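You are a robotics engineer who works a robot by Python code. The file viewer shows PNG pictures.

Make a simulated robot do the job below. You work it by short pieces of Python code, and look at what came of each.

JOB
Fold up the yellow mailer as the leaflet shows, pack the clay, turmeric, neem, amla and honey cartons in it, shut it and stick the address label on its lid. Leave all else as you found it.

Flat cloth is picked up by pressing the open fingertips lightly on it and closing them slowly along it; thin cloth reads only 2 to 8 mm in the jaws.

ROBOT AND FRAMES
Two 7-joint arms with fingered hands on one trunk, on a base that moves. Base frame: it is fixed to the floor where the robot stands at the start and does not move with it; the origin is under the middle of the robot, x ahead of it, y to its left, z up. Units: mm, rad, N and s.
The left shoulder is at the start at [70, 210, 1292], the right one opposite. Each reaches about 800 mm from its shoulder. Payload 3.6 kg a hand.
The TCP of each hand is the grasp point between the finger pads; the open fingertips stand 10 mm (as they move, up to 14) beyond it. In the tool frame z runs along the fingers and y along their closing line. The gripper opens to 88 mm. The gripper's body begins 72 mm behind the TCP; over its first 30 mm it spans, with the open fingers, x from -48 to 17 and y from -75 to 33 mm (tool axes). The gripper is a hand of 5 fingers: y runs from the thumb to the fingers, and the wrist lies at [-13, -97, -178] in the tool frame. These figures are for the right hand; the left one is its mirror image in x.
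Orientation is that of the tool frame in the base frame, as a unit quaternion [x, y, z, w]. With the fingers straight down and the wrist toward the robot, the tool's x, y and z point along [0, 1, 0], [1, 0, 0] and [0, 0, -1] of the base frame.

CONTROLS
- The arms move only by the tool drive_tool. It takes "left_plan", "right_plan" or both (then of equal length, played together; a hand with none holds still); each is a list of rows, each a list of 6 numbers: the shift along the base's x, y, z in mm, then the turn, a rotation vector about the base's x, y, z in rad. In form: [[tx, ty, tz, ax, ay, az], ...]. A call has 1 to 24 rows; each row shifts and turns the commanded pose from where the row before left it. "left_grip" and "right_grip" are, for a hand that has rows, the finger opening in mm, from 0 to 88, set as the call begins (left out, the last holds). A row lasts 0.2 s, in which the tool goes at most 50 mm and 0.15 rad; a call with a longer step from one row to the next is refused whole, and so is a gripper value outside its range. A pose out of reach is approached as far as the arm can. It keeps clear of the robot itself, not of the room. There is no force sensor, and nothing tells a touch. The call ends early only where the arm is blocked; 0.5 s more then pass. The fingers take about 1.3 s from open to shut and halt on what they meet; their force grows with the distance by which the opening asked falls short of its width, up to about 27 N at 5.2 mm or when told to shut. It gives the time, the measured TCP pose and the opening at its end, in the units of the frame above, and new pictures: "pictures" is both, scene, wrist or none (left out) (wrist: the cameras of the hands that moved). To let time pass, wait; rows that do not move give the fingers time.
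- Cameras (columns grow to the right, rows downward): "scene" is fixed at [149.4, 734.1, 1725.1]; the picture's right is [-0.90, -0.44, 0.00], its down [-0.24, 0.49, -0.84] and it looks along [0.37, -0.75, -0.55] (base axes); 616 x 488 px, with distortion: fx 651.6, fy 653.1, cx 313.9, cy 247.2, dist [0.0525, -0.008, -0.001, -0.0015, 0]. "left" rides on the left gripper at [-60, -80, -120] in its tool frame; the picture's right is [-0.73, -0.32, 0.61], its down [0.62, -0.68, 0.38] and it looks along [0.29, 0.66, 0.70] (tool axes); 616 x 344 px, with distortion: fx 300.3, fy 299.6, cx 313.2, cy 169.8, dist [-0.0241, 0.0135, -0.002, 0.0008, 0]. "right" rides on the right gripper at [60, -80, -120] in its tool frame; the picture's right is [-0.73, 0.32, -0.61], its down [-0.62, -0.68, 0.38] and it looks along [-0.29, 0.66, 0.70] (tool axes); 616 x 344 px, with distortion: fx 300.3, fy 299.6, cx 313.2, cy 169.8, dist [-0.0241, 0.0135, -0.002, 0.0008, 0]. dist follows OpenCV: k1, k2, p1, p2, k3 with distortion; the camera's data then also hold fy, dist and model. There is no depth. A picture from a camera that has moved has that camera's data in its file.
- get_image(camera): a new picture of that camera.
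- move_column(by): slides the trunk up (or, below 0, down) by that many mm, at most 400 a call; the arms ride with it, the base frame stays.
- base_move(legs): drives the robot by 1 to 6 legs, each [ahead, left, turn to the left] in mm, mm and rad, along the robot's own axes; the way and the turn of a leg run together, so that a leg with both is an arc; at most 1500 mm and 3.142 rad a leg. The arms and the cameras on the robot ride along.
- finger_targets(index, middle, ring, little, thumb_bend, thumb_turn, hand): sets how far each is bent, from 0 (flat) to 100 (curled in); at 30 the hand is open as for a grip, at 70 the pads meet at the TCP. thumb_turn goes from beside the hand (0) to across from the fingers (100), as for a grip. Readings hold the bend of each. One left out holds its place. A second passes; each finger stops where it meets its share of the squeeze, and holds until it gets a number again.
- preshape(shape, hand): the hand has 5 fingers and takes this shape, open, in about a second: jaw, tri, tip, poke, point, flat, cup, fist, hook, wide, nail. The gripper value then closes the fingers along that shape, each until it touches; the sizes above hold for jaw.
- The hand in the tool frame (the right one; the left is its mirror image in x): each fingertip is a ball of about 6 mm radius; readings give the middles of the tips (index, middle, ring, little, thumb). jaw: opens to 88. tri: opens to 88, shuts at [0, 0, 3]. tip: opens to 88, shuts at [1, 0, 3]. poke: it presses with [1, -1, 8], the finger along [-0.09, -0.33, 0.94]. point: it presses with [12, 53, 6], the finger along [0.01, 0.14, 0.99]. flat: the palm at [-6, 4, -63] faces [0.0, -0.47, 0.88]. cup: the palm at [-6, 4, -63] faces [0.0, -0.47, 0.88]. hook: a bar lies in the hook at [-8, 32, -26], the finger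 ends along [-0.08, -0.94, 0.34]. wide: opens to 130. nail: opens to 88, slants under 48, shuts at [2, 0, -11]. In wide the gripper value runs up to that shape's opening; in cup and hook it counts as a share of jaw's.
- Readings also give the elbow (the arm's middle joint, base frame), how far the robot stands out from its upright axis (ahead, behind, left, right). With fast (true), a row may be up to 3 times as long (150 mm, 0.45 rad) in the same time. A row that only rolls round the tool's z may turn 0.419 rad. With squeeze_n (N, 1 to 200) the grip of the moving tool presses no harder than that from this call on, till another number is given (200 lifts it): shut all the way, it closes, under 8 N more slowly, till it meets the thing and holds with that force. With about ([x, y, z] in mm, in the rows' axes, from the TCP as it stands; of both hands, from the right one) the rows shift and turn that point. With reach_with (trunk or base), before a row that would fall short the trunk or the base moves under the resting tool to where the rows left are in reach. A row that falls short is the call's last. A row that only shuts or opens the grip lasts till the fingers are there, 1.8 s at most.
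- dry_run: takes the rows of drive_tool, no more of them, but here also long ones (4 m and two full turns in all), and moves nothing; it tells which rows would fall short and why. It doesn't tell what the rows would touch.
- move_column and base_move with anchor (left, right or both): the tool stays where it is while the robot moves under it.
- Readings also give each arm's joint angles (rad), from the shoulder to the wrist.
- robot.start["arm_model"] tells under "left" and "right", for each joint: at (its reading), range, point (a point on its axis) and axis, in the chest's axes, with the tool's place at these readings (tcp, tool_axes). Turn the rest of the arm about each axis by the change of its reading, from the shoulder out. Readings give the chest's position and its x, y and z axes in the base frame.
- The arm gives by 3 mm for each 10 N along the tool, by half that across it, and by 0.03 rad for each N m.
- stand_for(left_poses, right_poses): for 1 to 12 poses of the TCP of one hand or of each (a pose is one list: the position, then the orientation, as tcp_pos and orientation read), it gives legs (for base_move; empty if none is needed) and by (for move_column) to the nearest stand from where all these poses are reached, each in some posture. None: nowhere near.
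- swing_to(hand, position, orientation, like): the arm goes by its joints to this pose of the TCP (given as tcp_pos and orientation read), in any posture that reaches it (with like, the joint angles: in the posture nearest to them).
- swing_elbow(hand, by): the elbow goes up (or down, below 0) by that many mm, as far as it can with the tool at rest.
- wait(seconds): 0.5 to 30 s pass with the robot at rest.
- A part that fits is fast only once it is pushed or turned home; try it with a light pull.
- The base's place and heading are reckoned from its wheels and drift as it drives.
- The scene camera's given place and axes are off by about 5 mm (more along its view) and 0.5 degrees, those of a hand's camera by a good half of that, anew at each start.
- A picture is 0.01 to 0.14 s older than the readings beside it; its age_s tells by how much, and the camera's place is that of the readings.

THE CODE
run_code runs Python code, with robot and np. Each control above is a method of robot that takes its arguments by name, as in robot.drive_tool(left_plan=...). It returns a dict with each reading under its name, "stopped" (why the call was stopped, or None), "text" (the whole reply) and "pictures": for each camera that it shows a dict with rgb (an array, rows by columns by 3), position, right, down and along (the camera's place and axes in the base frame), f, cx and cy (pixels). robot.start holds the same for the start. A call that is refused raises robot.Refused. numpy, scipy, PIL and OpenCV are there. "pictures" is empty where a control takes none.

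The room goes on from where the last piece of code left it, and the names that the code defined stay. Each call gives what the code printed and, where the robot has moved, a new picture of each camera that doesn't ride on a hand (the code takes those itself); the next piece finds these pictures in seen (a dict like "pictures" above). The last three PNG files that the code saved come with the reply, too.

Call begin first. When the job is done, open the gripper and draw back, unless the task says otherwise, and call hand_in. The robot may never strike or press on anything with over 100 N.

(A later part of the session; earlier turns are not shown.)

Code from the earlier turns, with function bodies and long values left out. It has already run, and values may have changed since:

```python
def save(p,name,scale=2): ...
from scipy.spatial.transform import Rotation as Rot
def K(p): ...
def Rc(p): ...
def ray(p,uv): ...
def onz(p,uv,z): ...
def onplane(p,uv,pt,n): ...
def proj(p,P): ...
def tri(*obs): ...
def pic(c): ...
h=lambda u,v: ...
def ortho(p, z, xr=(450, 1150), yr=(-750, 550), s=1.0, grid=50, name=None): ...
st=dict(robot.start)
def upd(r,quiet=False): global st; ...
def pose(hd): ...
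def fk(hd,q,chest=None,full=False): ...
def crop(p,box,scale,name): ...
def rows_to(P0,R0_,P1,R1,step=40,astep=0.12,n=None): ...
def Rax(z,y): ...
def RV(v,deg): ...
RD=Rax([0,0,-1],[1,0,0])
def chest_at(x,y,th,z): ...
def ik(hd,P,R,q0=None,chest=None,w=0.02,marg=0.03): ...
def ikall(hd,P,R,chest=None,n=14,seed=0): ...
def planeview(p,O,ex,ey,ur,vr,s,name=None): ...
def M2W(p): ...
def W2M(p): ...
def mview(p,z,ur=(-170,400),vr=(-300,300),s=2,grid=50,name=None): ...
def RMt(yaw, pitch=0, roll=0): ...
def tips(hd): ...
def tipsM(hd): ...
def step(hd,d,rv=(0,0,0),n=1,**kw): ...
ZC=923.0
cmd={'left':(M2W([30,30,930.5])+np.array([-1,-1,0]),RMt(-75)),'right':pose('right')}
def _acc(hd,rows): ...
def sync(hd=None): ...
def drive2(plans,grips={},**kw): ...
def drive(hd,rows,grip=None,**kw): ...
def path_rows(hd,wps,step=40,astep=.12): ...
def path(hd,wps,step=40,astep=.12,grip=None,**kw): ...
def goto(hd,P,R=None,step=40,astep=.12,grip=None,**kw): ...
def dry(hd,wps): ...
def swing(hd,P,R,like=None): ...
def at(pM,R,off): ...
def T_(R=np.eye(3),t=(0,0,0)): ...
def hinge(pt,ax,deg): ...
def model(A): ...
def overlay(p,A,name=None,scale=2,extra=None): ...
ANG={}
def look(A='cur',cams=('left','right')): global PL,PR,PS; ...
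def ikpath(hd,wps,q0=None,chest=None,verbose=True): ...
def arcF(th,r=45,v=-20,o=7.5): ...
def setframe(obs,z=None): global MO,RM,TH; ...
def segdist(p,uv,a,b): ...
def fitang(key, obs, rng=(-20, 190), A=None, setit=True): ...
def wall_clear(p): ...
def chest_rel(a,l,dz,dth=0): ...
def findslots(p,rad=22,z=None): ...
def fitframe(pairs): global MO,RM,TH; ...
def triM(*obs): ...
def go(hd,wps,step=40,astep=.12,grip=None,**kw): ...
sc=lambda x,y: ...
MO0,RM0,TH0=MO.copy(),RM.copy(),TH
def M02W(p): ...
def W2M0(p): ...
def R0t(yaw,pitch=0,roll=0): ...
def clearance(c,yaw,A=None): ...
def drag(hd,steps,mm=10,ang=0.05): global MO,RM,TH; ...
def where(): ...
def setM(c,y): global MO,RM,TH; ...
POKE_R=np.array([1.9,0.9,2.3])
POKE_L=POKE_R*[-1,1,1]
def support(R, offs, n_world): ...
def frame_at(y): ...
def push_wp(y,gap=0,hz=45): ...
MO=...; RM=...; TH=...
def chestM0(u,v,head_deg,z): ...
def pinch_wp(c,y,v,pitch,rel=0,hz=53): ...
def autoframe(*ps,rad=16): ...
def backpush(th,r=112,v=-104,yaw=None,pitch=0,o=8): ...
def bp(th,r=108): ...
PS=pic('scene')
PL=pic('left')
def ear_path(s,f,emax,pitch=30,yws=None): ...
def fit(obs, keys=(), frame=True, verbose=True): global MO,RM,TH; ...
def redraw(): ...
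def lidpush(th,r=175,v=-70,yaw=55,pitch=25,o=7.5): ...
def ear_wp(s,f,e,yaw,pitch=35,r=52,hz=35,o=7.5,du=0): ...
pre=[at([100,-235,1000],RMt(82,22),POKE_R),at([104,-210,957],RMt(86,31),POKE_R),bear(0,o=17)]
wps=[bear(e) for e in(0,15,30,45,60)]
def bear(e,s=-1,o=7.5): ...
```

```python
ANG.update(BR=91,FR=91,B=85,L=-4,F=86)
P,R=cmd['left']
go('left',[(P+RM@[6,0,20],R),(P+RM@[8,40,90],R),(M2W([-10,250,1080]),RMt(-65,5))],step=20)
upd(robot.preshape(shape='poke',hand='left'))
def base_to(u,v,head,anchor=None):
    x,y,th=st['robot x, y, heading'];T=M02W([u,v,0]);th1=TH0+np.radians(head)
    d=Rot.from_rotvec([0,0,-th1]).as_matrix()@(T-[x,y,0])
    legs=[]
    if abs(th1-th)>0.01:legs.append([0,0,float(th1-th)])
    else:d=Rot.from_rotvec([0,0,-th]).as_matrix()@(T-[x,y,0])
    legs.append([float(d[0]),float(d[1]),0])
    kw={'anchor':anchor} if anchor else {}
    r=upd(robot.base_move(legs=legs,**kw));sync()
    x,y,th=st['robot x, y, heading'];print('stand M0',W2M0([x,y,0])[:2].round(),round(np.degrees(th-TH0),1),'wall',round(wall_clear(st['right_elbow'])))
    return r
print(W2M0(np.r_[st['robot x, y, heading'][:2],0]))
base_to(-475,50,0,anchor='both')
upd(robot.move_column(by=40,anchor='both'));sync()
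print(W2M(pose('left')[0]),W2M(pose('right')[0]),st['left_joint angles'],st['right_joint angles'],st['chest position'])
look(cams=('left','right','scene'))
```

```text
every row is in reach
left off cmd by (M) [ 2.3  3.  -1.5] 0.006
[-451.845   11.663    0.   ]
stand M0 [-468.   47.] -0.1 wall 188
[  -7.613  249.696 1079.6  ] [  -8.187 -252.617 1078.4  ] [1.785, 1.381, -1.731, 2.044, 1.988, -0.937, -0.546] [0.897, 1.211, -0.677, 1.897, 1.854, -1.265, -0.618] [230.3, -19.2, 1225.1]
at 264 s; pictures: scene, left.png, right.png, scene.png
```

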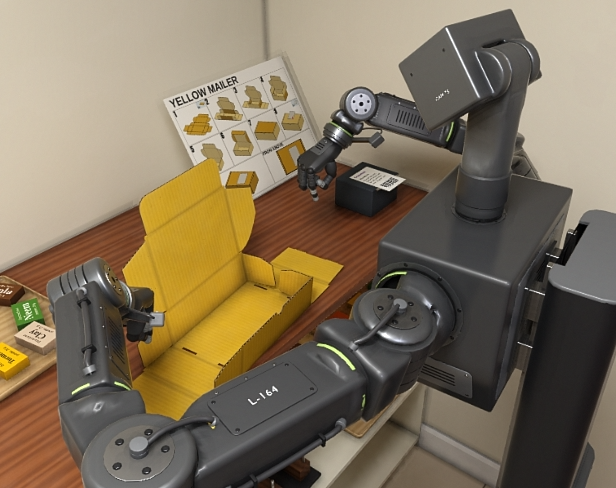

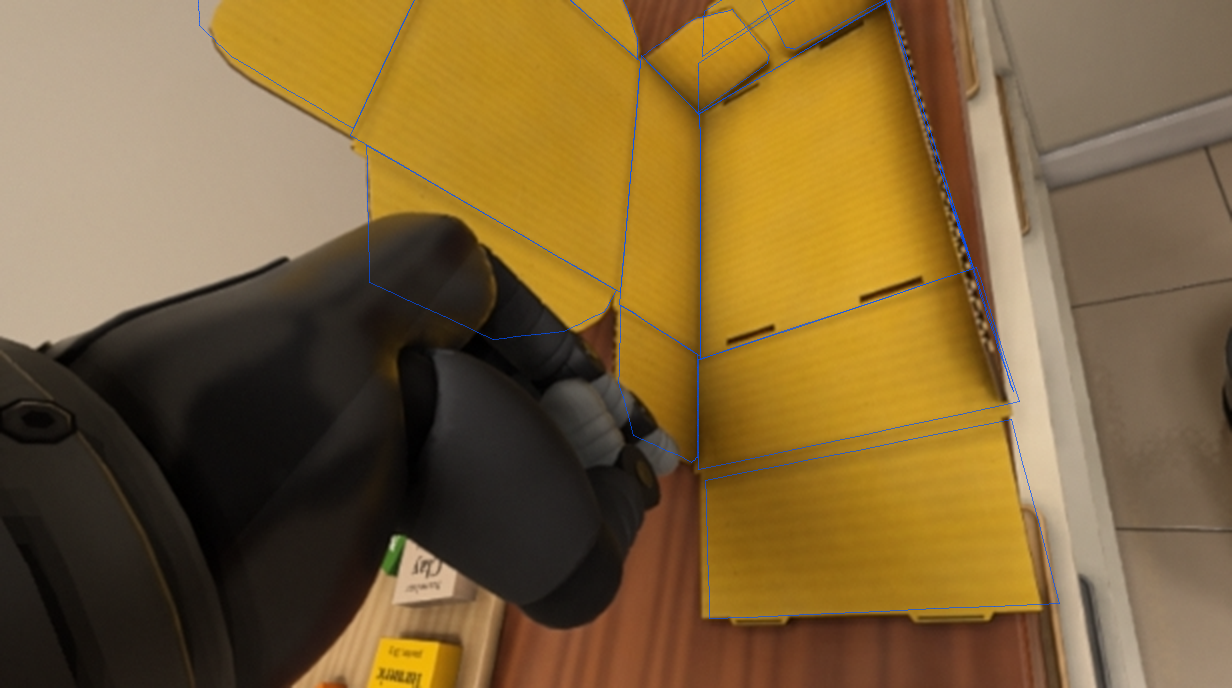

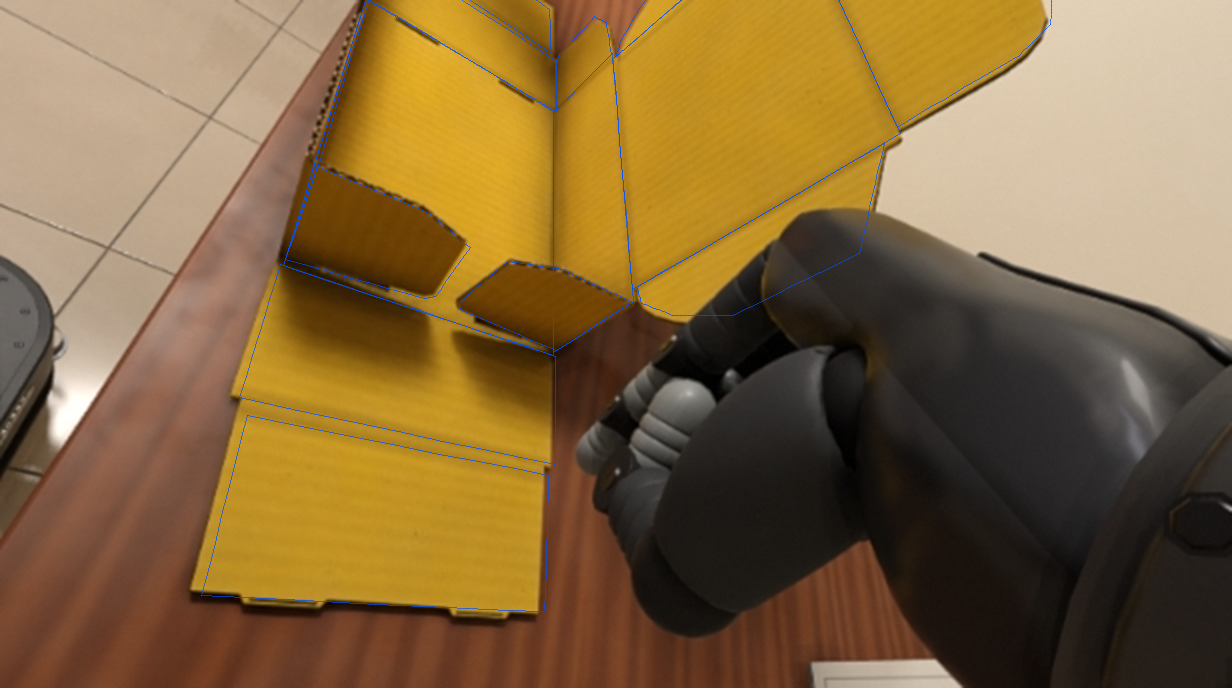

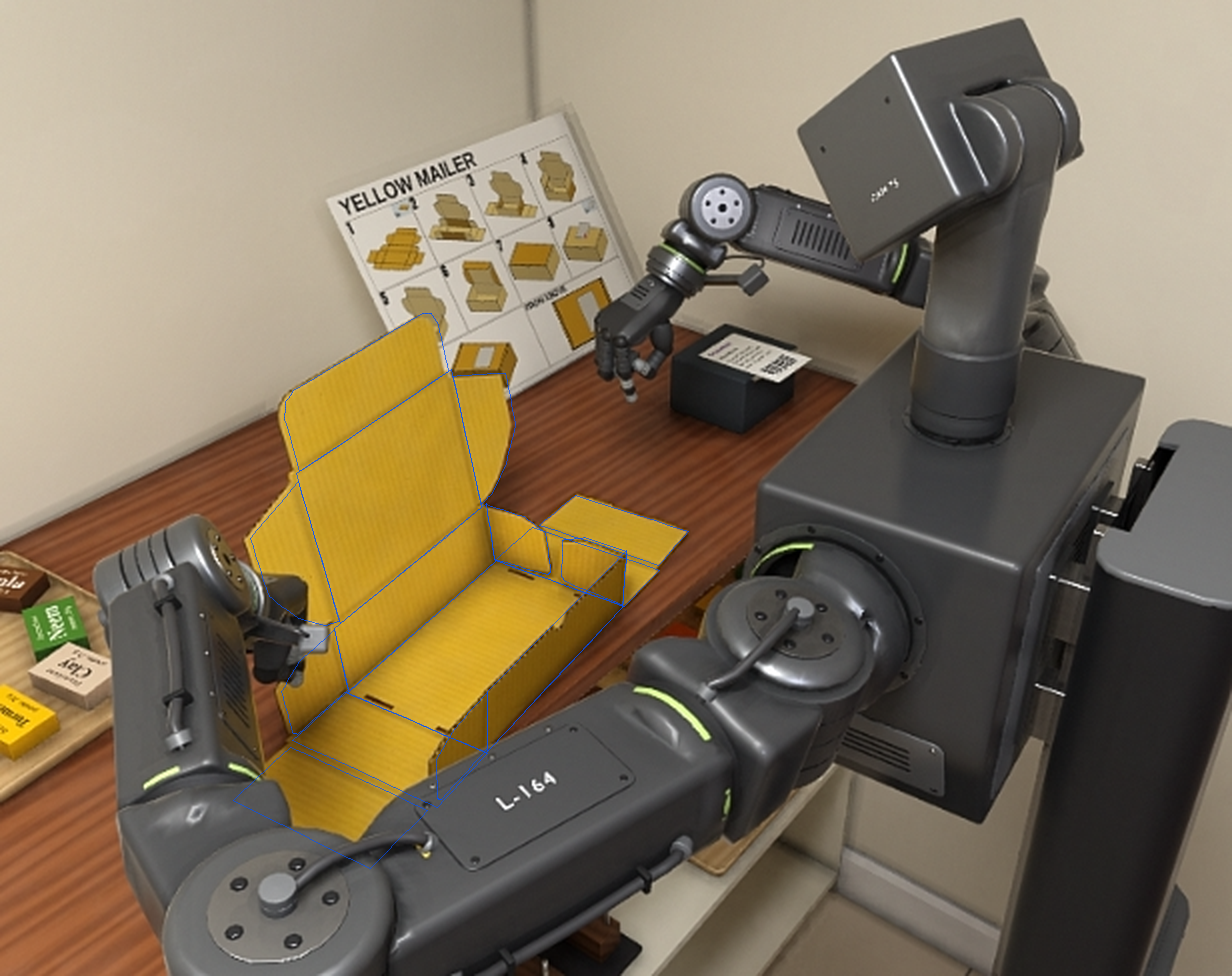

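```python
obs=[(PL,(751,335),(41,111.5)),(PL,(891,289),(-41,111.5)),(PL,(741,94),(41,-111.5)),(PL,(841,34),(-41,-111.5)),(PL,(703,619),('IL',1)),(PL,(1043,607),('IL',2)),
(PR,(516,92),(41,111.5)),(PR,(418,30),(-41,111.5)),(PR,(538,614),('IR',1)),(PR,(191,590),('IR',2)),(PR,(232,394),('SR',2)),(PR,(551,466),('SR',1))]
for ZC in(924.,923,922,921,920): print(ZC);fit(obs)
```

```text
924.0
res [2.  1.8 1.4 0.2 0.7 1.6 1.  1.4 1.2 0.8 1.6 1.4] {}
centre M0 [-6.7 42.4] yaw 1.4
923
res [1.5 1.2 0.9 0.6 0.5 1.5 1.3 2.2 1.  0.6 1.1 1.1] {}
centre M0 [-6.4 42.4] yaw 1.4
922
res [0.9 0.7 1.1 1.4 0.4 1.5 2.  3.1 1.  0.4 0.7 0.8] {}
centre M0 [-6.2 42.4] yaw 1.4
921
res [0.4 0.2 1.7 2.3 0.6 1.5 2.8 4.  1.2 0.2 0.4 0.9] {}
centre M0 [-6.  42.3] yaw 1.4
920
res [0.4 0.5 2.4 3.1 0.9 1.5 3.6 4.9 1.4 0.3 0.5 1.2] {}
centre M0 [-5.8 42.3] yaw 1.4
at 264 s; pictures: none, as the robot has not moved
```

```python
ZC=922.5;fit(obs)
upd(robot.preshape(shape='jaw',hand='right'))
Rh=RMt(80,0)
go('right',[(M2W([-8,-25,1050]),Rh),(M2W([-8,-25,945]),Rh)],step=25,grip=40)
go('right',[(M2W([-8,-25,928]),Rh)],step=5)
print((pose('right')[0]-cmd['right'][0]).round(1),(tipsM('right')-[0,0,ZC]).round(1))
def fear(e,s=1,o=7.5,hz=None): return ear_wp(s,-1,e,np.interp(e,[0,90,135],[55,75,88]),30,r=52,hz=np.interp(e,[0,15,60],[32,32,36]) if hz is None else hz,du=np.interp(e,[0,40],[-2,0]),o=o)
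pre=[fear(0,o=24,hz=110),fear(0,o=22)]
wps=[fear(e) for e in list(range(0,135,15))+[136]]
if dry('left',pre+wps):
    go('left',pre,step=25)
    go('left',wps[:5],step=8)
    ANG['FL']=60
    look(cams=('left','right','scene'))
```

```text
res [1.2 0.9 0.9 1.  0.4 1.5 1.6 2.7 1.  0.5 0.9 0.9] {}
centre M0 [-6.3 42.4] yaw 1.4
every row is in reach
every row is in reach
right off cmd by (M) [-0.9  1.1  4.4] 0.004
[-0.8  1.2  4.4] [[ -9.4   2.4   6.6]
 [  3.8  -0.5   6.8]
 [ 18.7  -1.7   9.6]
 [ 31.4  -2.4  19.9]
 [-14.  -49.2   8.2]]
left hand would fall short: row 1 (row 1: joint 4 at its end (1 is at the shoulder); short by 10.0 mm and 0.035 rad; another posture of the arm reaches the last pose; with reach_with the robot looks for a place from which the rows are in reach)
at 270 s; pictures: scene
```

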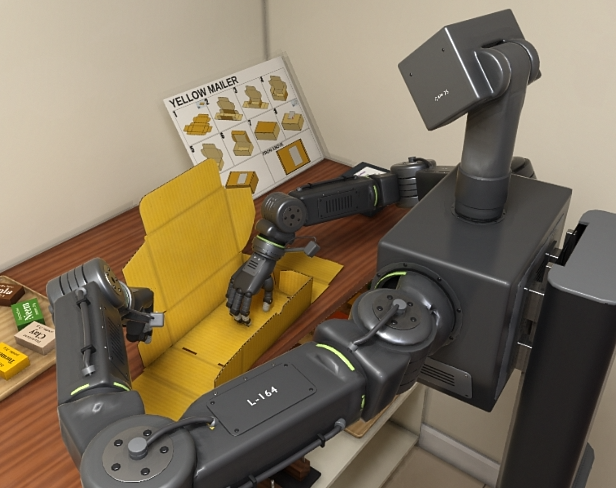

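```python
pre=[at([-80,235,1000],RMt(-62,25),POKE_L),at([-100,205,958],RMt(-58,30),POKE_L),fear(0,o=20)]
if dry('left',pre+wps):
    go('left',pre,step=25)
    go('left',wps[:5],step=8)
    ANG['FL']=60
    look(cams=('left','right','scene'))
```

```text
every row is in reach
every row is in reach
every row is in reach
at 277 s; pictures: scene, left.png, right.png, scene.png
```

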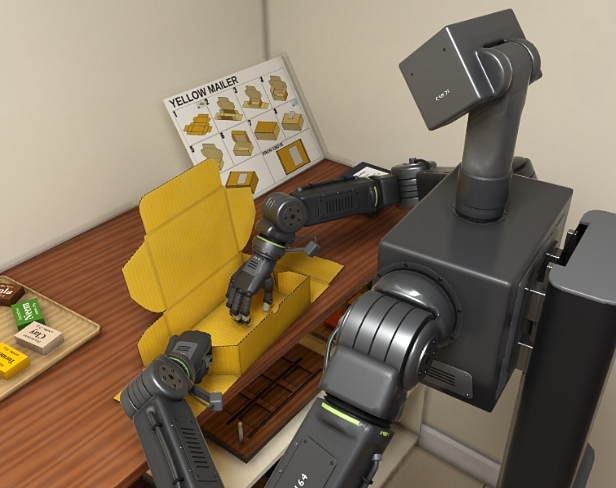

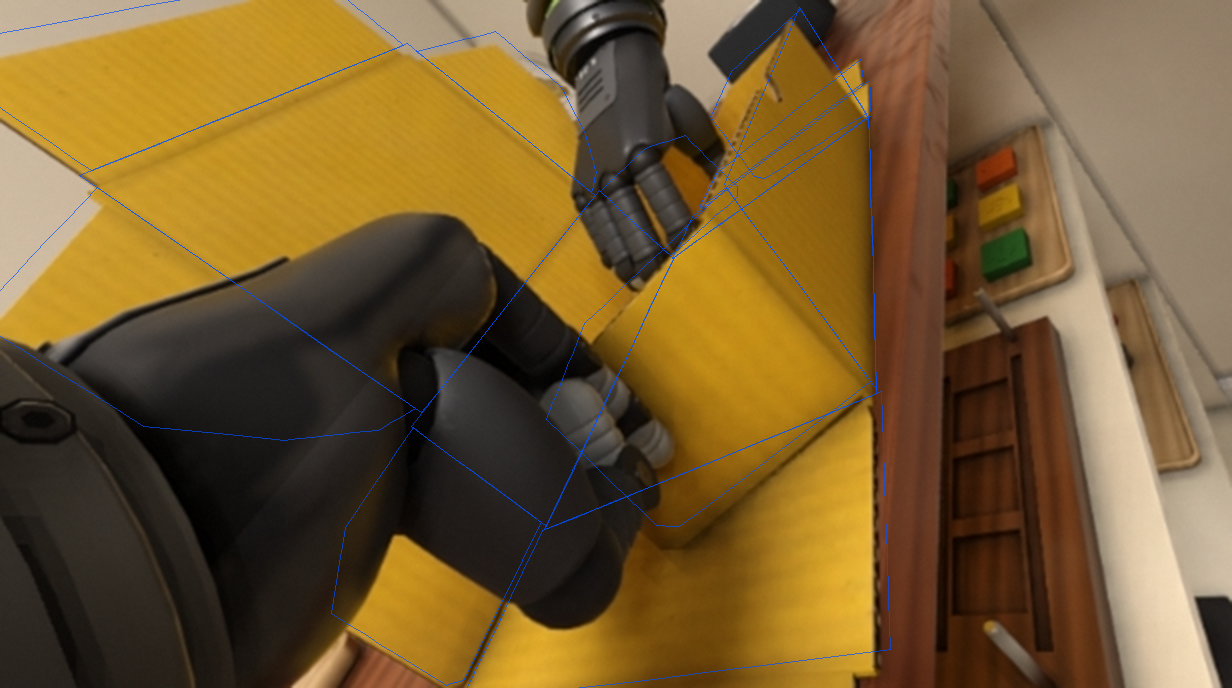

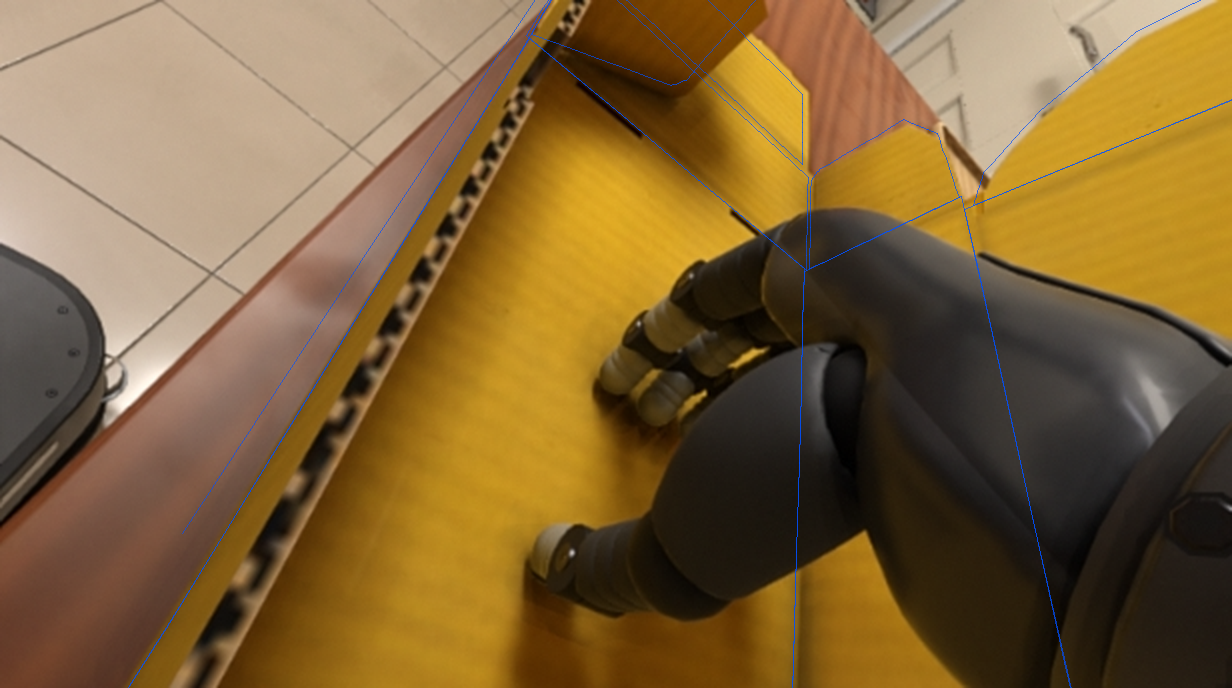

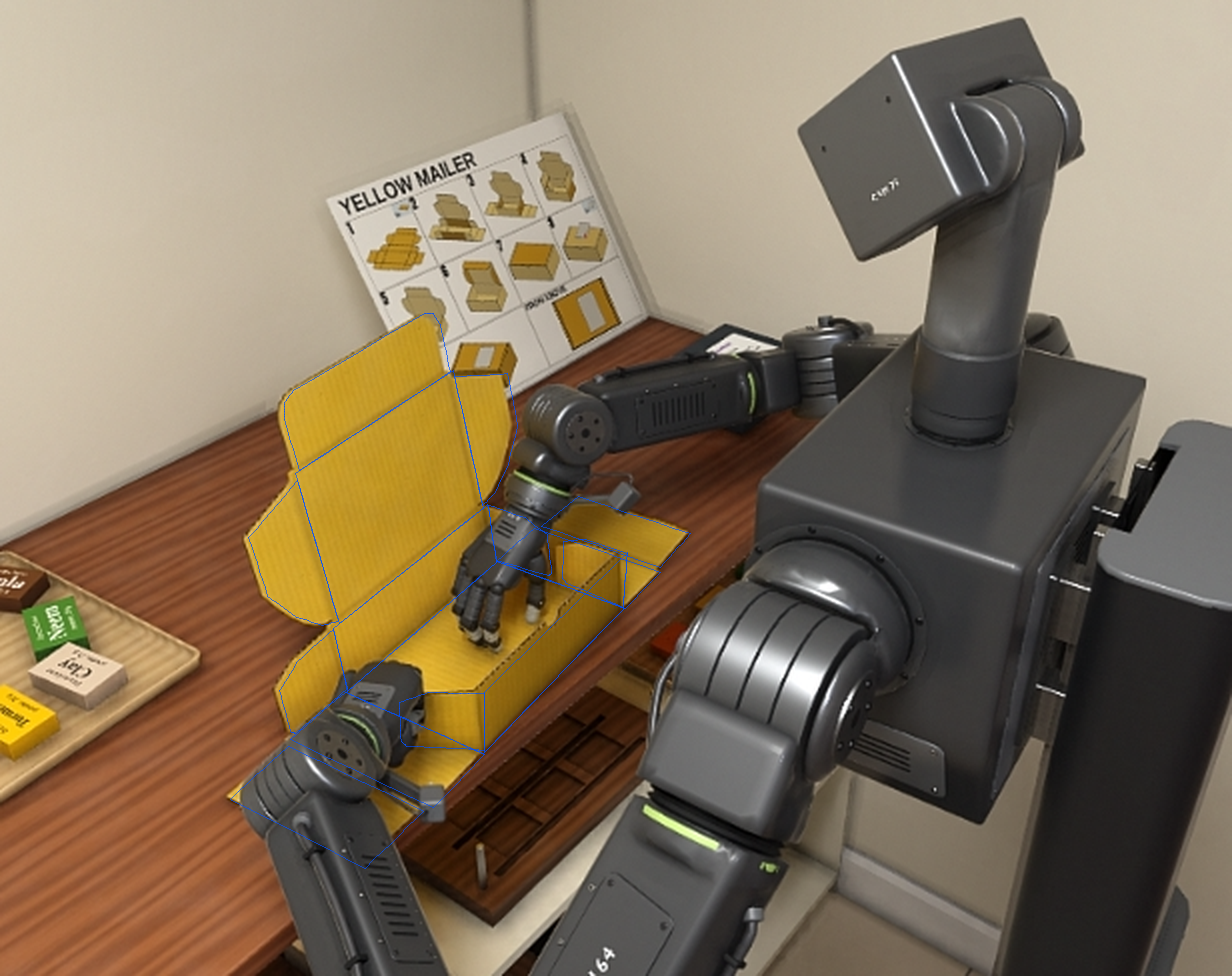

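```python
go('left',[fear(e) for e in(75,90,105,120,129,137)],step=8)
go('left',[fear(e) for e in(122,105,88)]+[at([-20,200,975],RMt(-75,28),POKE_L)],step=15)
ANG['FL']=93
def bear(e,s=1,o=7.5): return ear_wp(s,1,e,np.interp(e,[0,90,135],[86,78,68]),33,r=np.interp(e,[0,60],[57,52]),hz=np.interp(e,[0,15,70],[30,31,38]),du=np.interp(e,[0,30,80],[4,2,1]),o=o)
pre=[at([40,235,975],RMt(-78,28),POKE_L),at([100,222,960],RMt(-84,31),POKE_L),at([100,200,954],RMt(-85,32),POKE_L),bear(0,o=16)]
wps=[bear(e) for e in(0,15,30,45,60)]
if dry('left',pre+wps+[bear(e) for e in(90,120,137)]):
    go('left',pre,step=20)
    go('left',wps[:4],step=8)
    ANG.update(BL=45,B=89,F=88)
    look(cams=('left','right','scene'))
```

```text
every row is in reach
every row is in reach
every row is in reach
every row is in reach
every row is in reach
at 288 s; pictures: scene, left.png, right.png, scene.png
```

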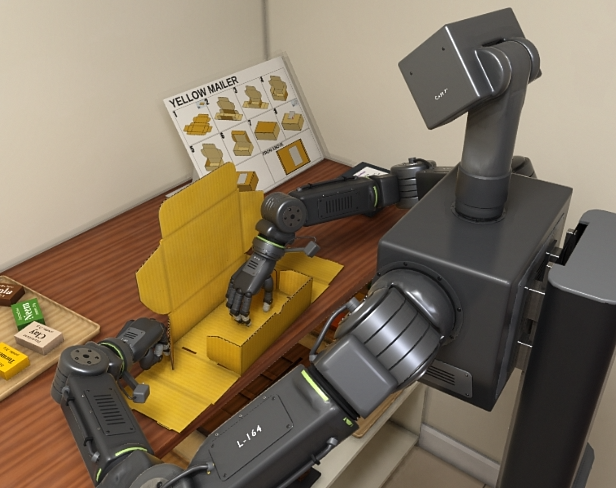

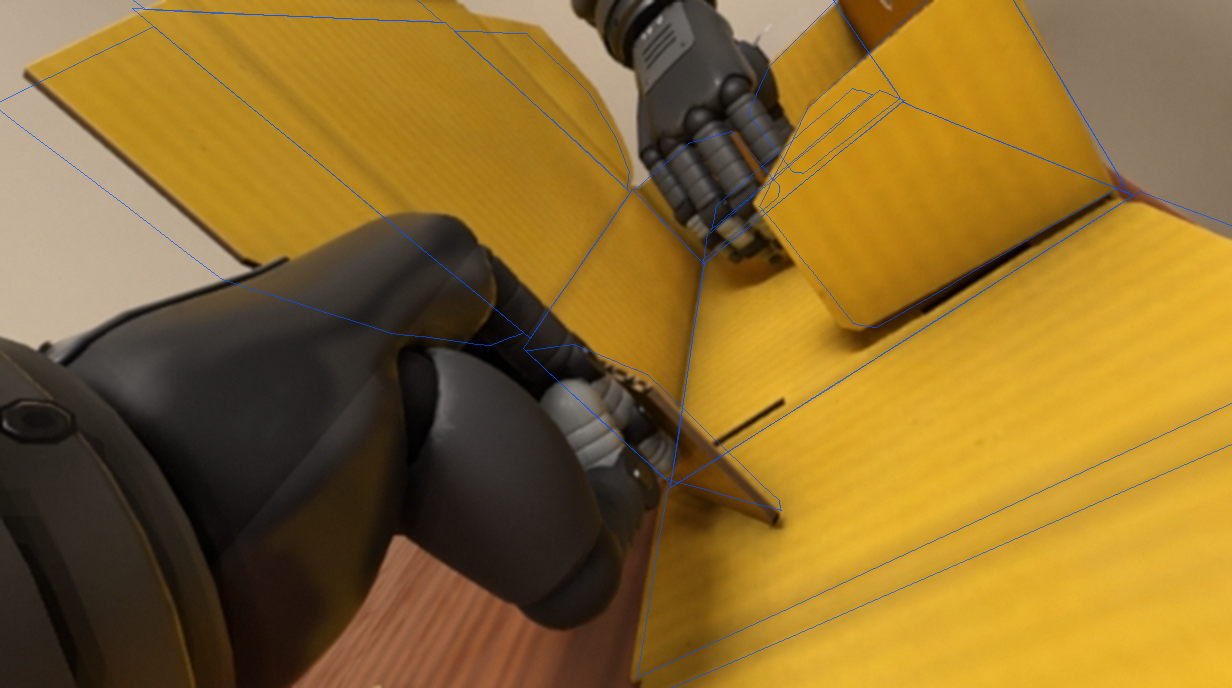

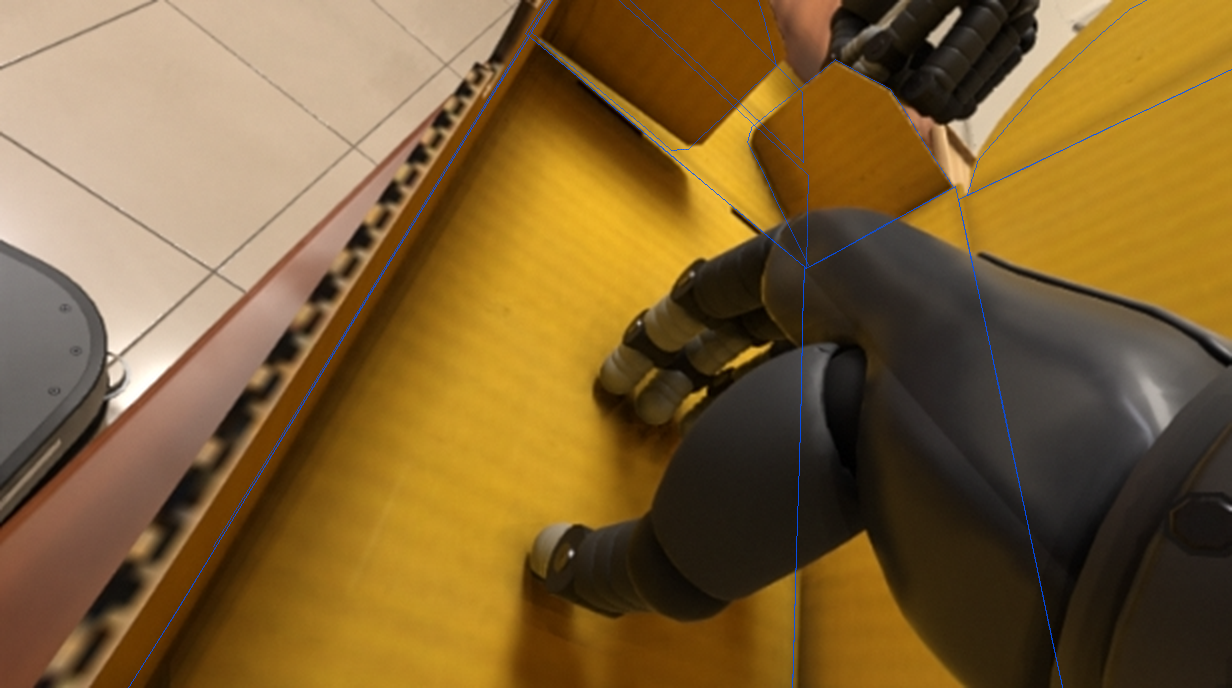

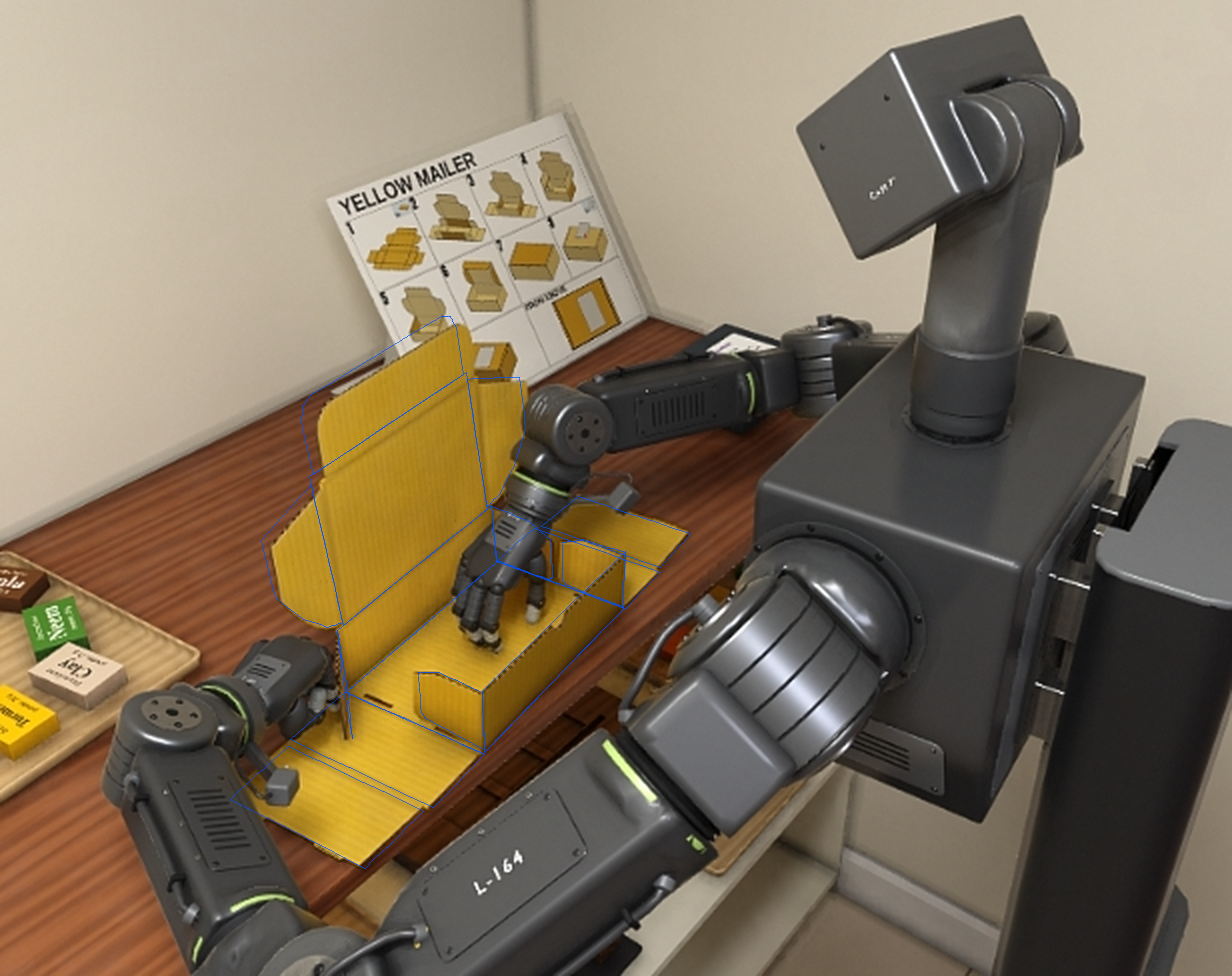

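```python
go('left',[bear(e) for e in(60,75,90,105,118,128,137)],step=8)
go('left',[bear(e) for e in(122,105,88)]+[at([25,190,985],RMt(-75,28),POKE_L),(M2W([-10,250,1080]),RMt(-65,5))],step=15)
ANG.update(BL=92,B=85,F=87,FL=92)
look(cams=('left','right','scene'))
print(st['left_joint angles'],W2M(st['left_elbow']))
```

```text
every row is in reach
every row is in reach
[0.911, 1.293, -0.738, 2.037, 1.817, -1.154, -0.466] [-280.834  512.726 1180.3  ]
at 295 s; pictures: scene, left.png, right.png, scene.png
```

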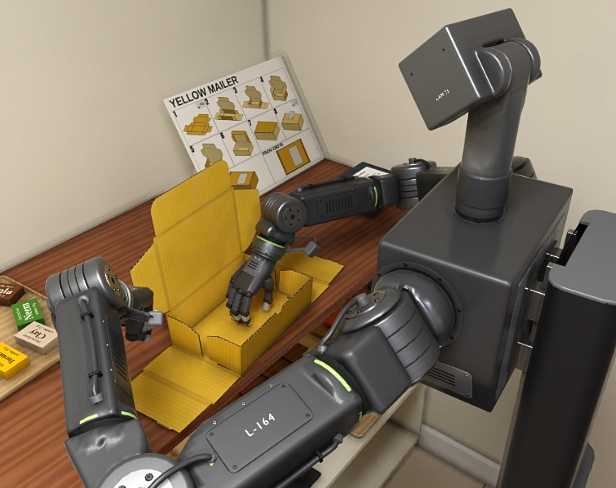

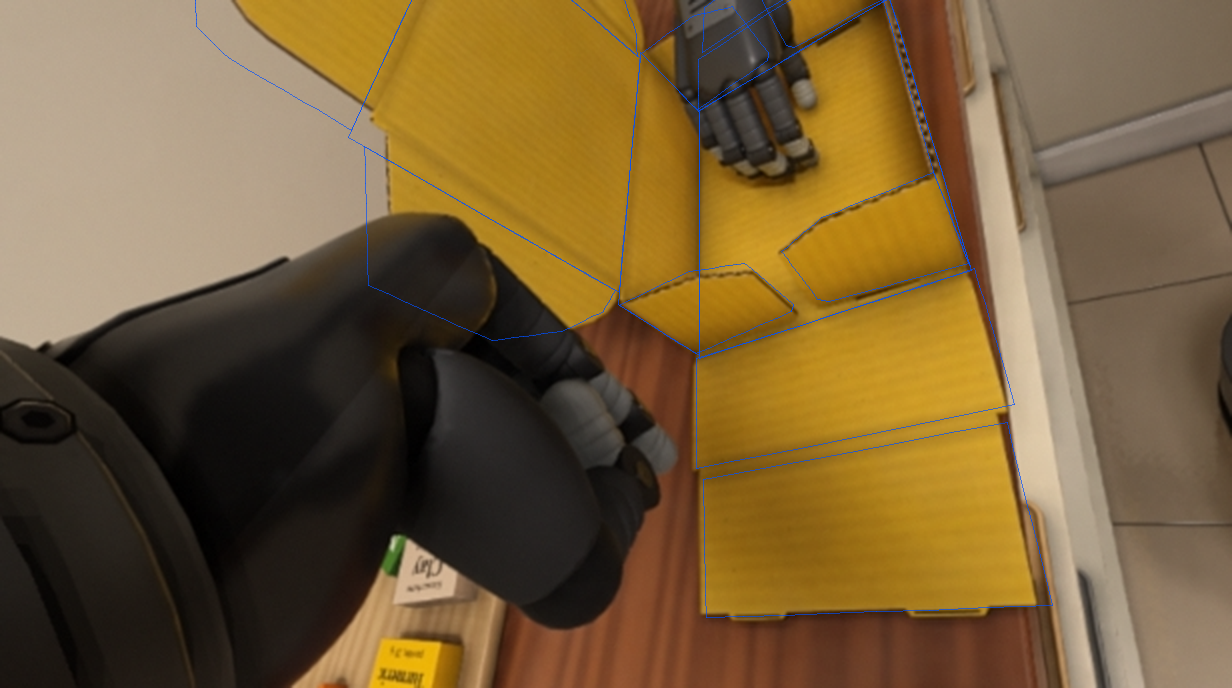

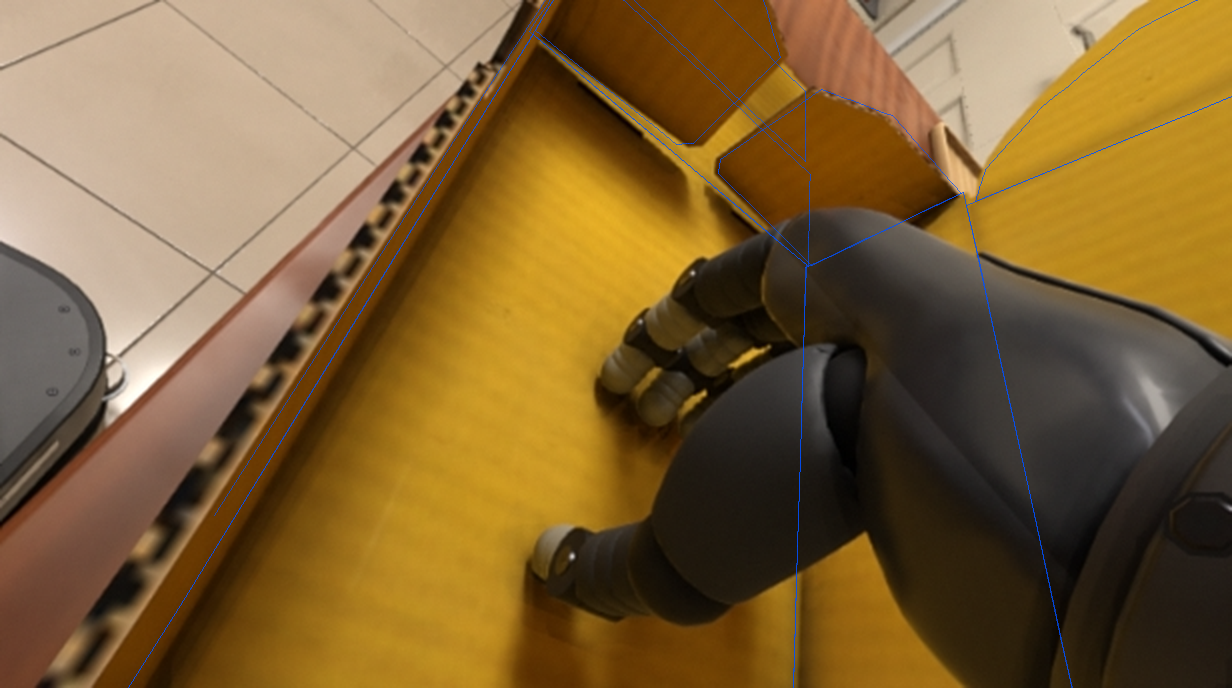

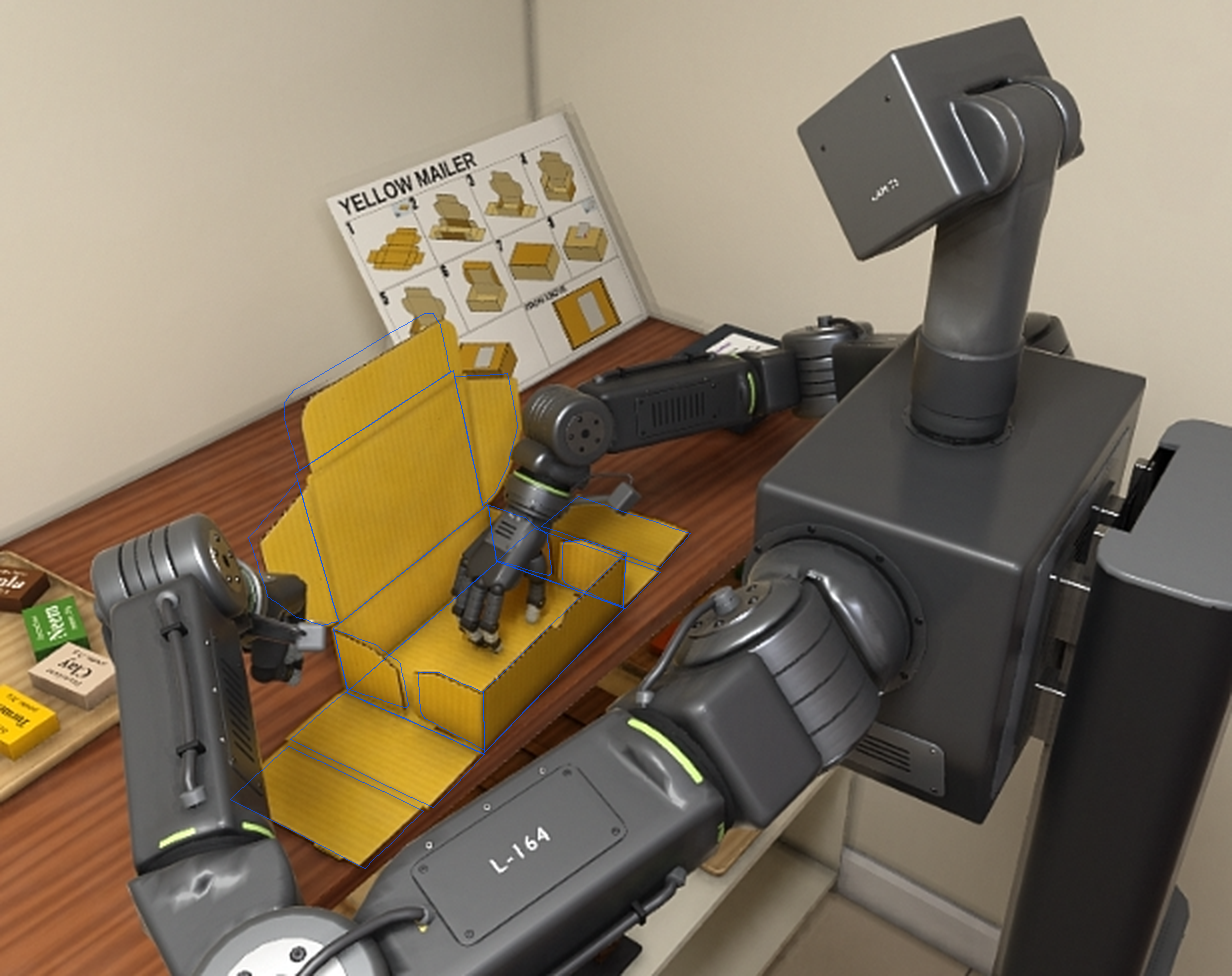

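```python
ANG.update(B=88,L=-2,F=86,BL=91)
P,R=cmd['right'];go('right',[(P+RM@[-28,0,0],R)],step=7)
look(cams=('left','right','scene'))
print((pose('right')[0]-cmd['right'][0]).round(1))
```

```text
every row is in reach
right off cmd by (M) [-2.1 -0.3  4.5] 0.007
[-2.1 -0.1  4.5]
at 296 s; pictures: scene, left.png, right.png, scene.png
```

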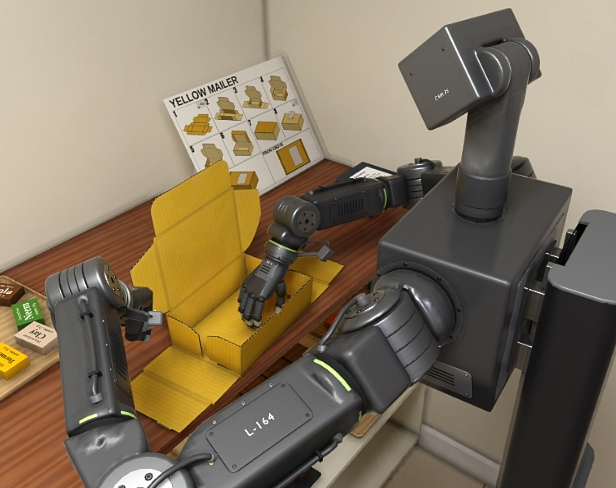

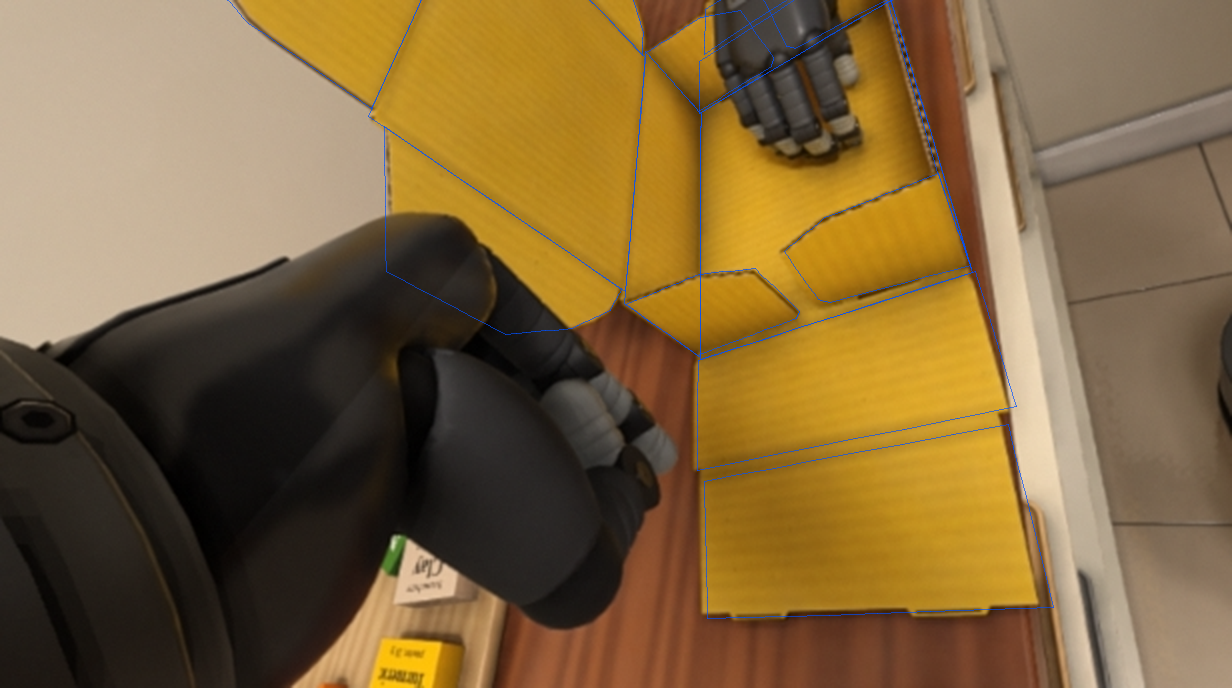

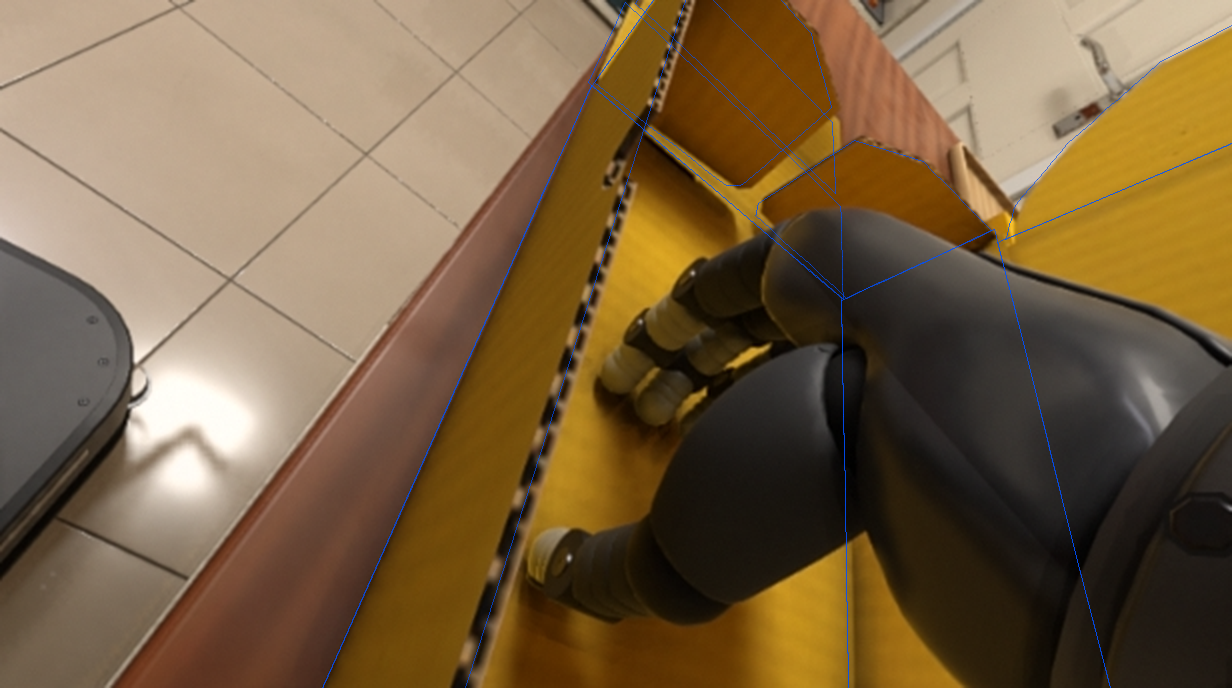

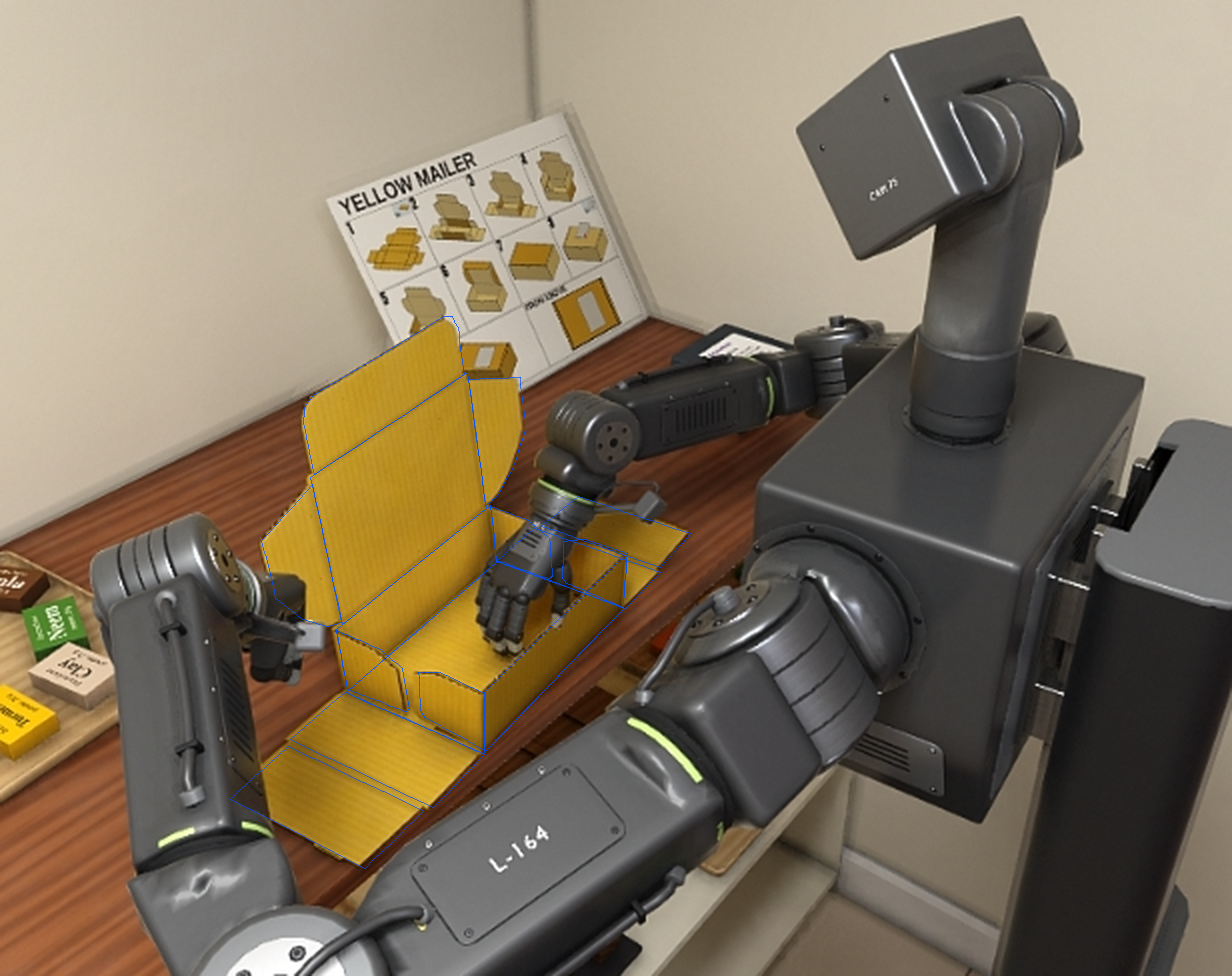

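```python
def two_pt(hd,c,y,gap,hz=22,face=-77,v0=0,roll=12,sgn=1):
    # jaw 88: thumb and index lined up along the box's v, 'gap' mm off the plane u=face (on its sgn side)
    s=1 if hd=='right' else -1
    I=np.array([5.7*s,49.1,2.2]);T=np.array([-0.3*s,-49.7,0.7])
    th=TH0+np.radians(y);Rm=Rot.from_rotvec([0,0,th]).as_matrix();o=M02W(np.r_[c,0])
    R=Rm@RV([0,0,1],90*s)@RV([1,0,0],roll*s*sgn)@RD
    d=Rm.T@R@(I-T);R=RV([0,0,1],np.degrees(np.arctan(d[0]/d[1])))@R
    return (o+Rm@np.array([face+sgn*(7.5+gap),v0,ZC+hz])-R@(I+T)/2,R)
c0=W2M0(MO)[:2];y0=np.degrees(TH-TH0)
P,R=cmd['right'];go('right',[(P+[0,0,22],R)],step=10)
go('right',[two_pt('right',c0,y0,22)],step=10,grip=88)
step('right',[0,0,0],n=3)
print(tipsM('right')-[0,0,ZC])
c1=np.array([-48,42.]);y1=-5
go('right',[two_pt('right',c0,y0,3)]+[two_pt('right',c0+(c1-c0)*a,y0+(y1-y0)*a,0) for a in(0,.33,.66,1)],step=6)
setM(c1,y1)
go('right',[two_pt('right',c1,y1,25,hz=30)],step=10)
look(cams=('left','right','scene'));autoframe(PL,PR,PS,rad=12)
```

```text
every row is in reach
every row is in reach
[[-48.081  48.27   22.849]
 [-33.813  49.067  19.916]
 [-20.449  49.698  19.015]
 [ -3.991  45.911  32.7  ]
 [-49.489 -49.518  22.9  ]]
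every row is in reach
every row is in reach
too few []
at 306 s; pictures: scene, left.png, right.png, scene.png
```

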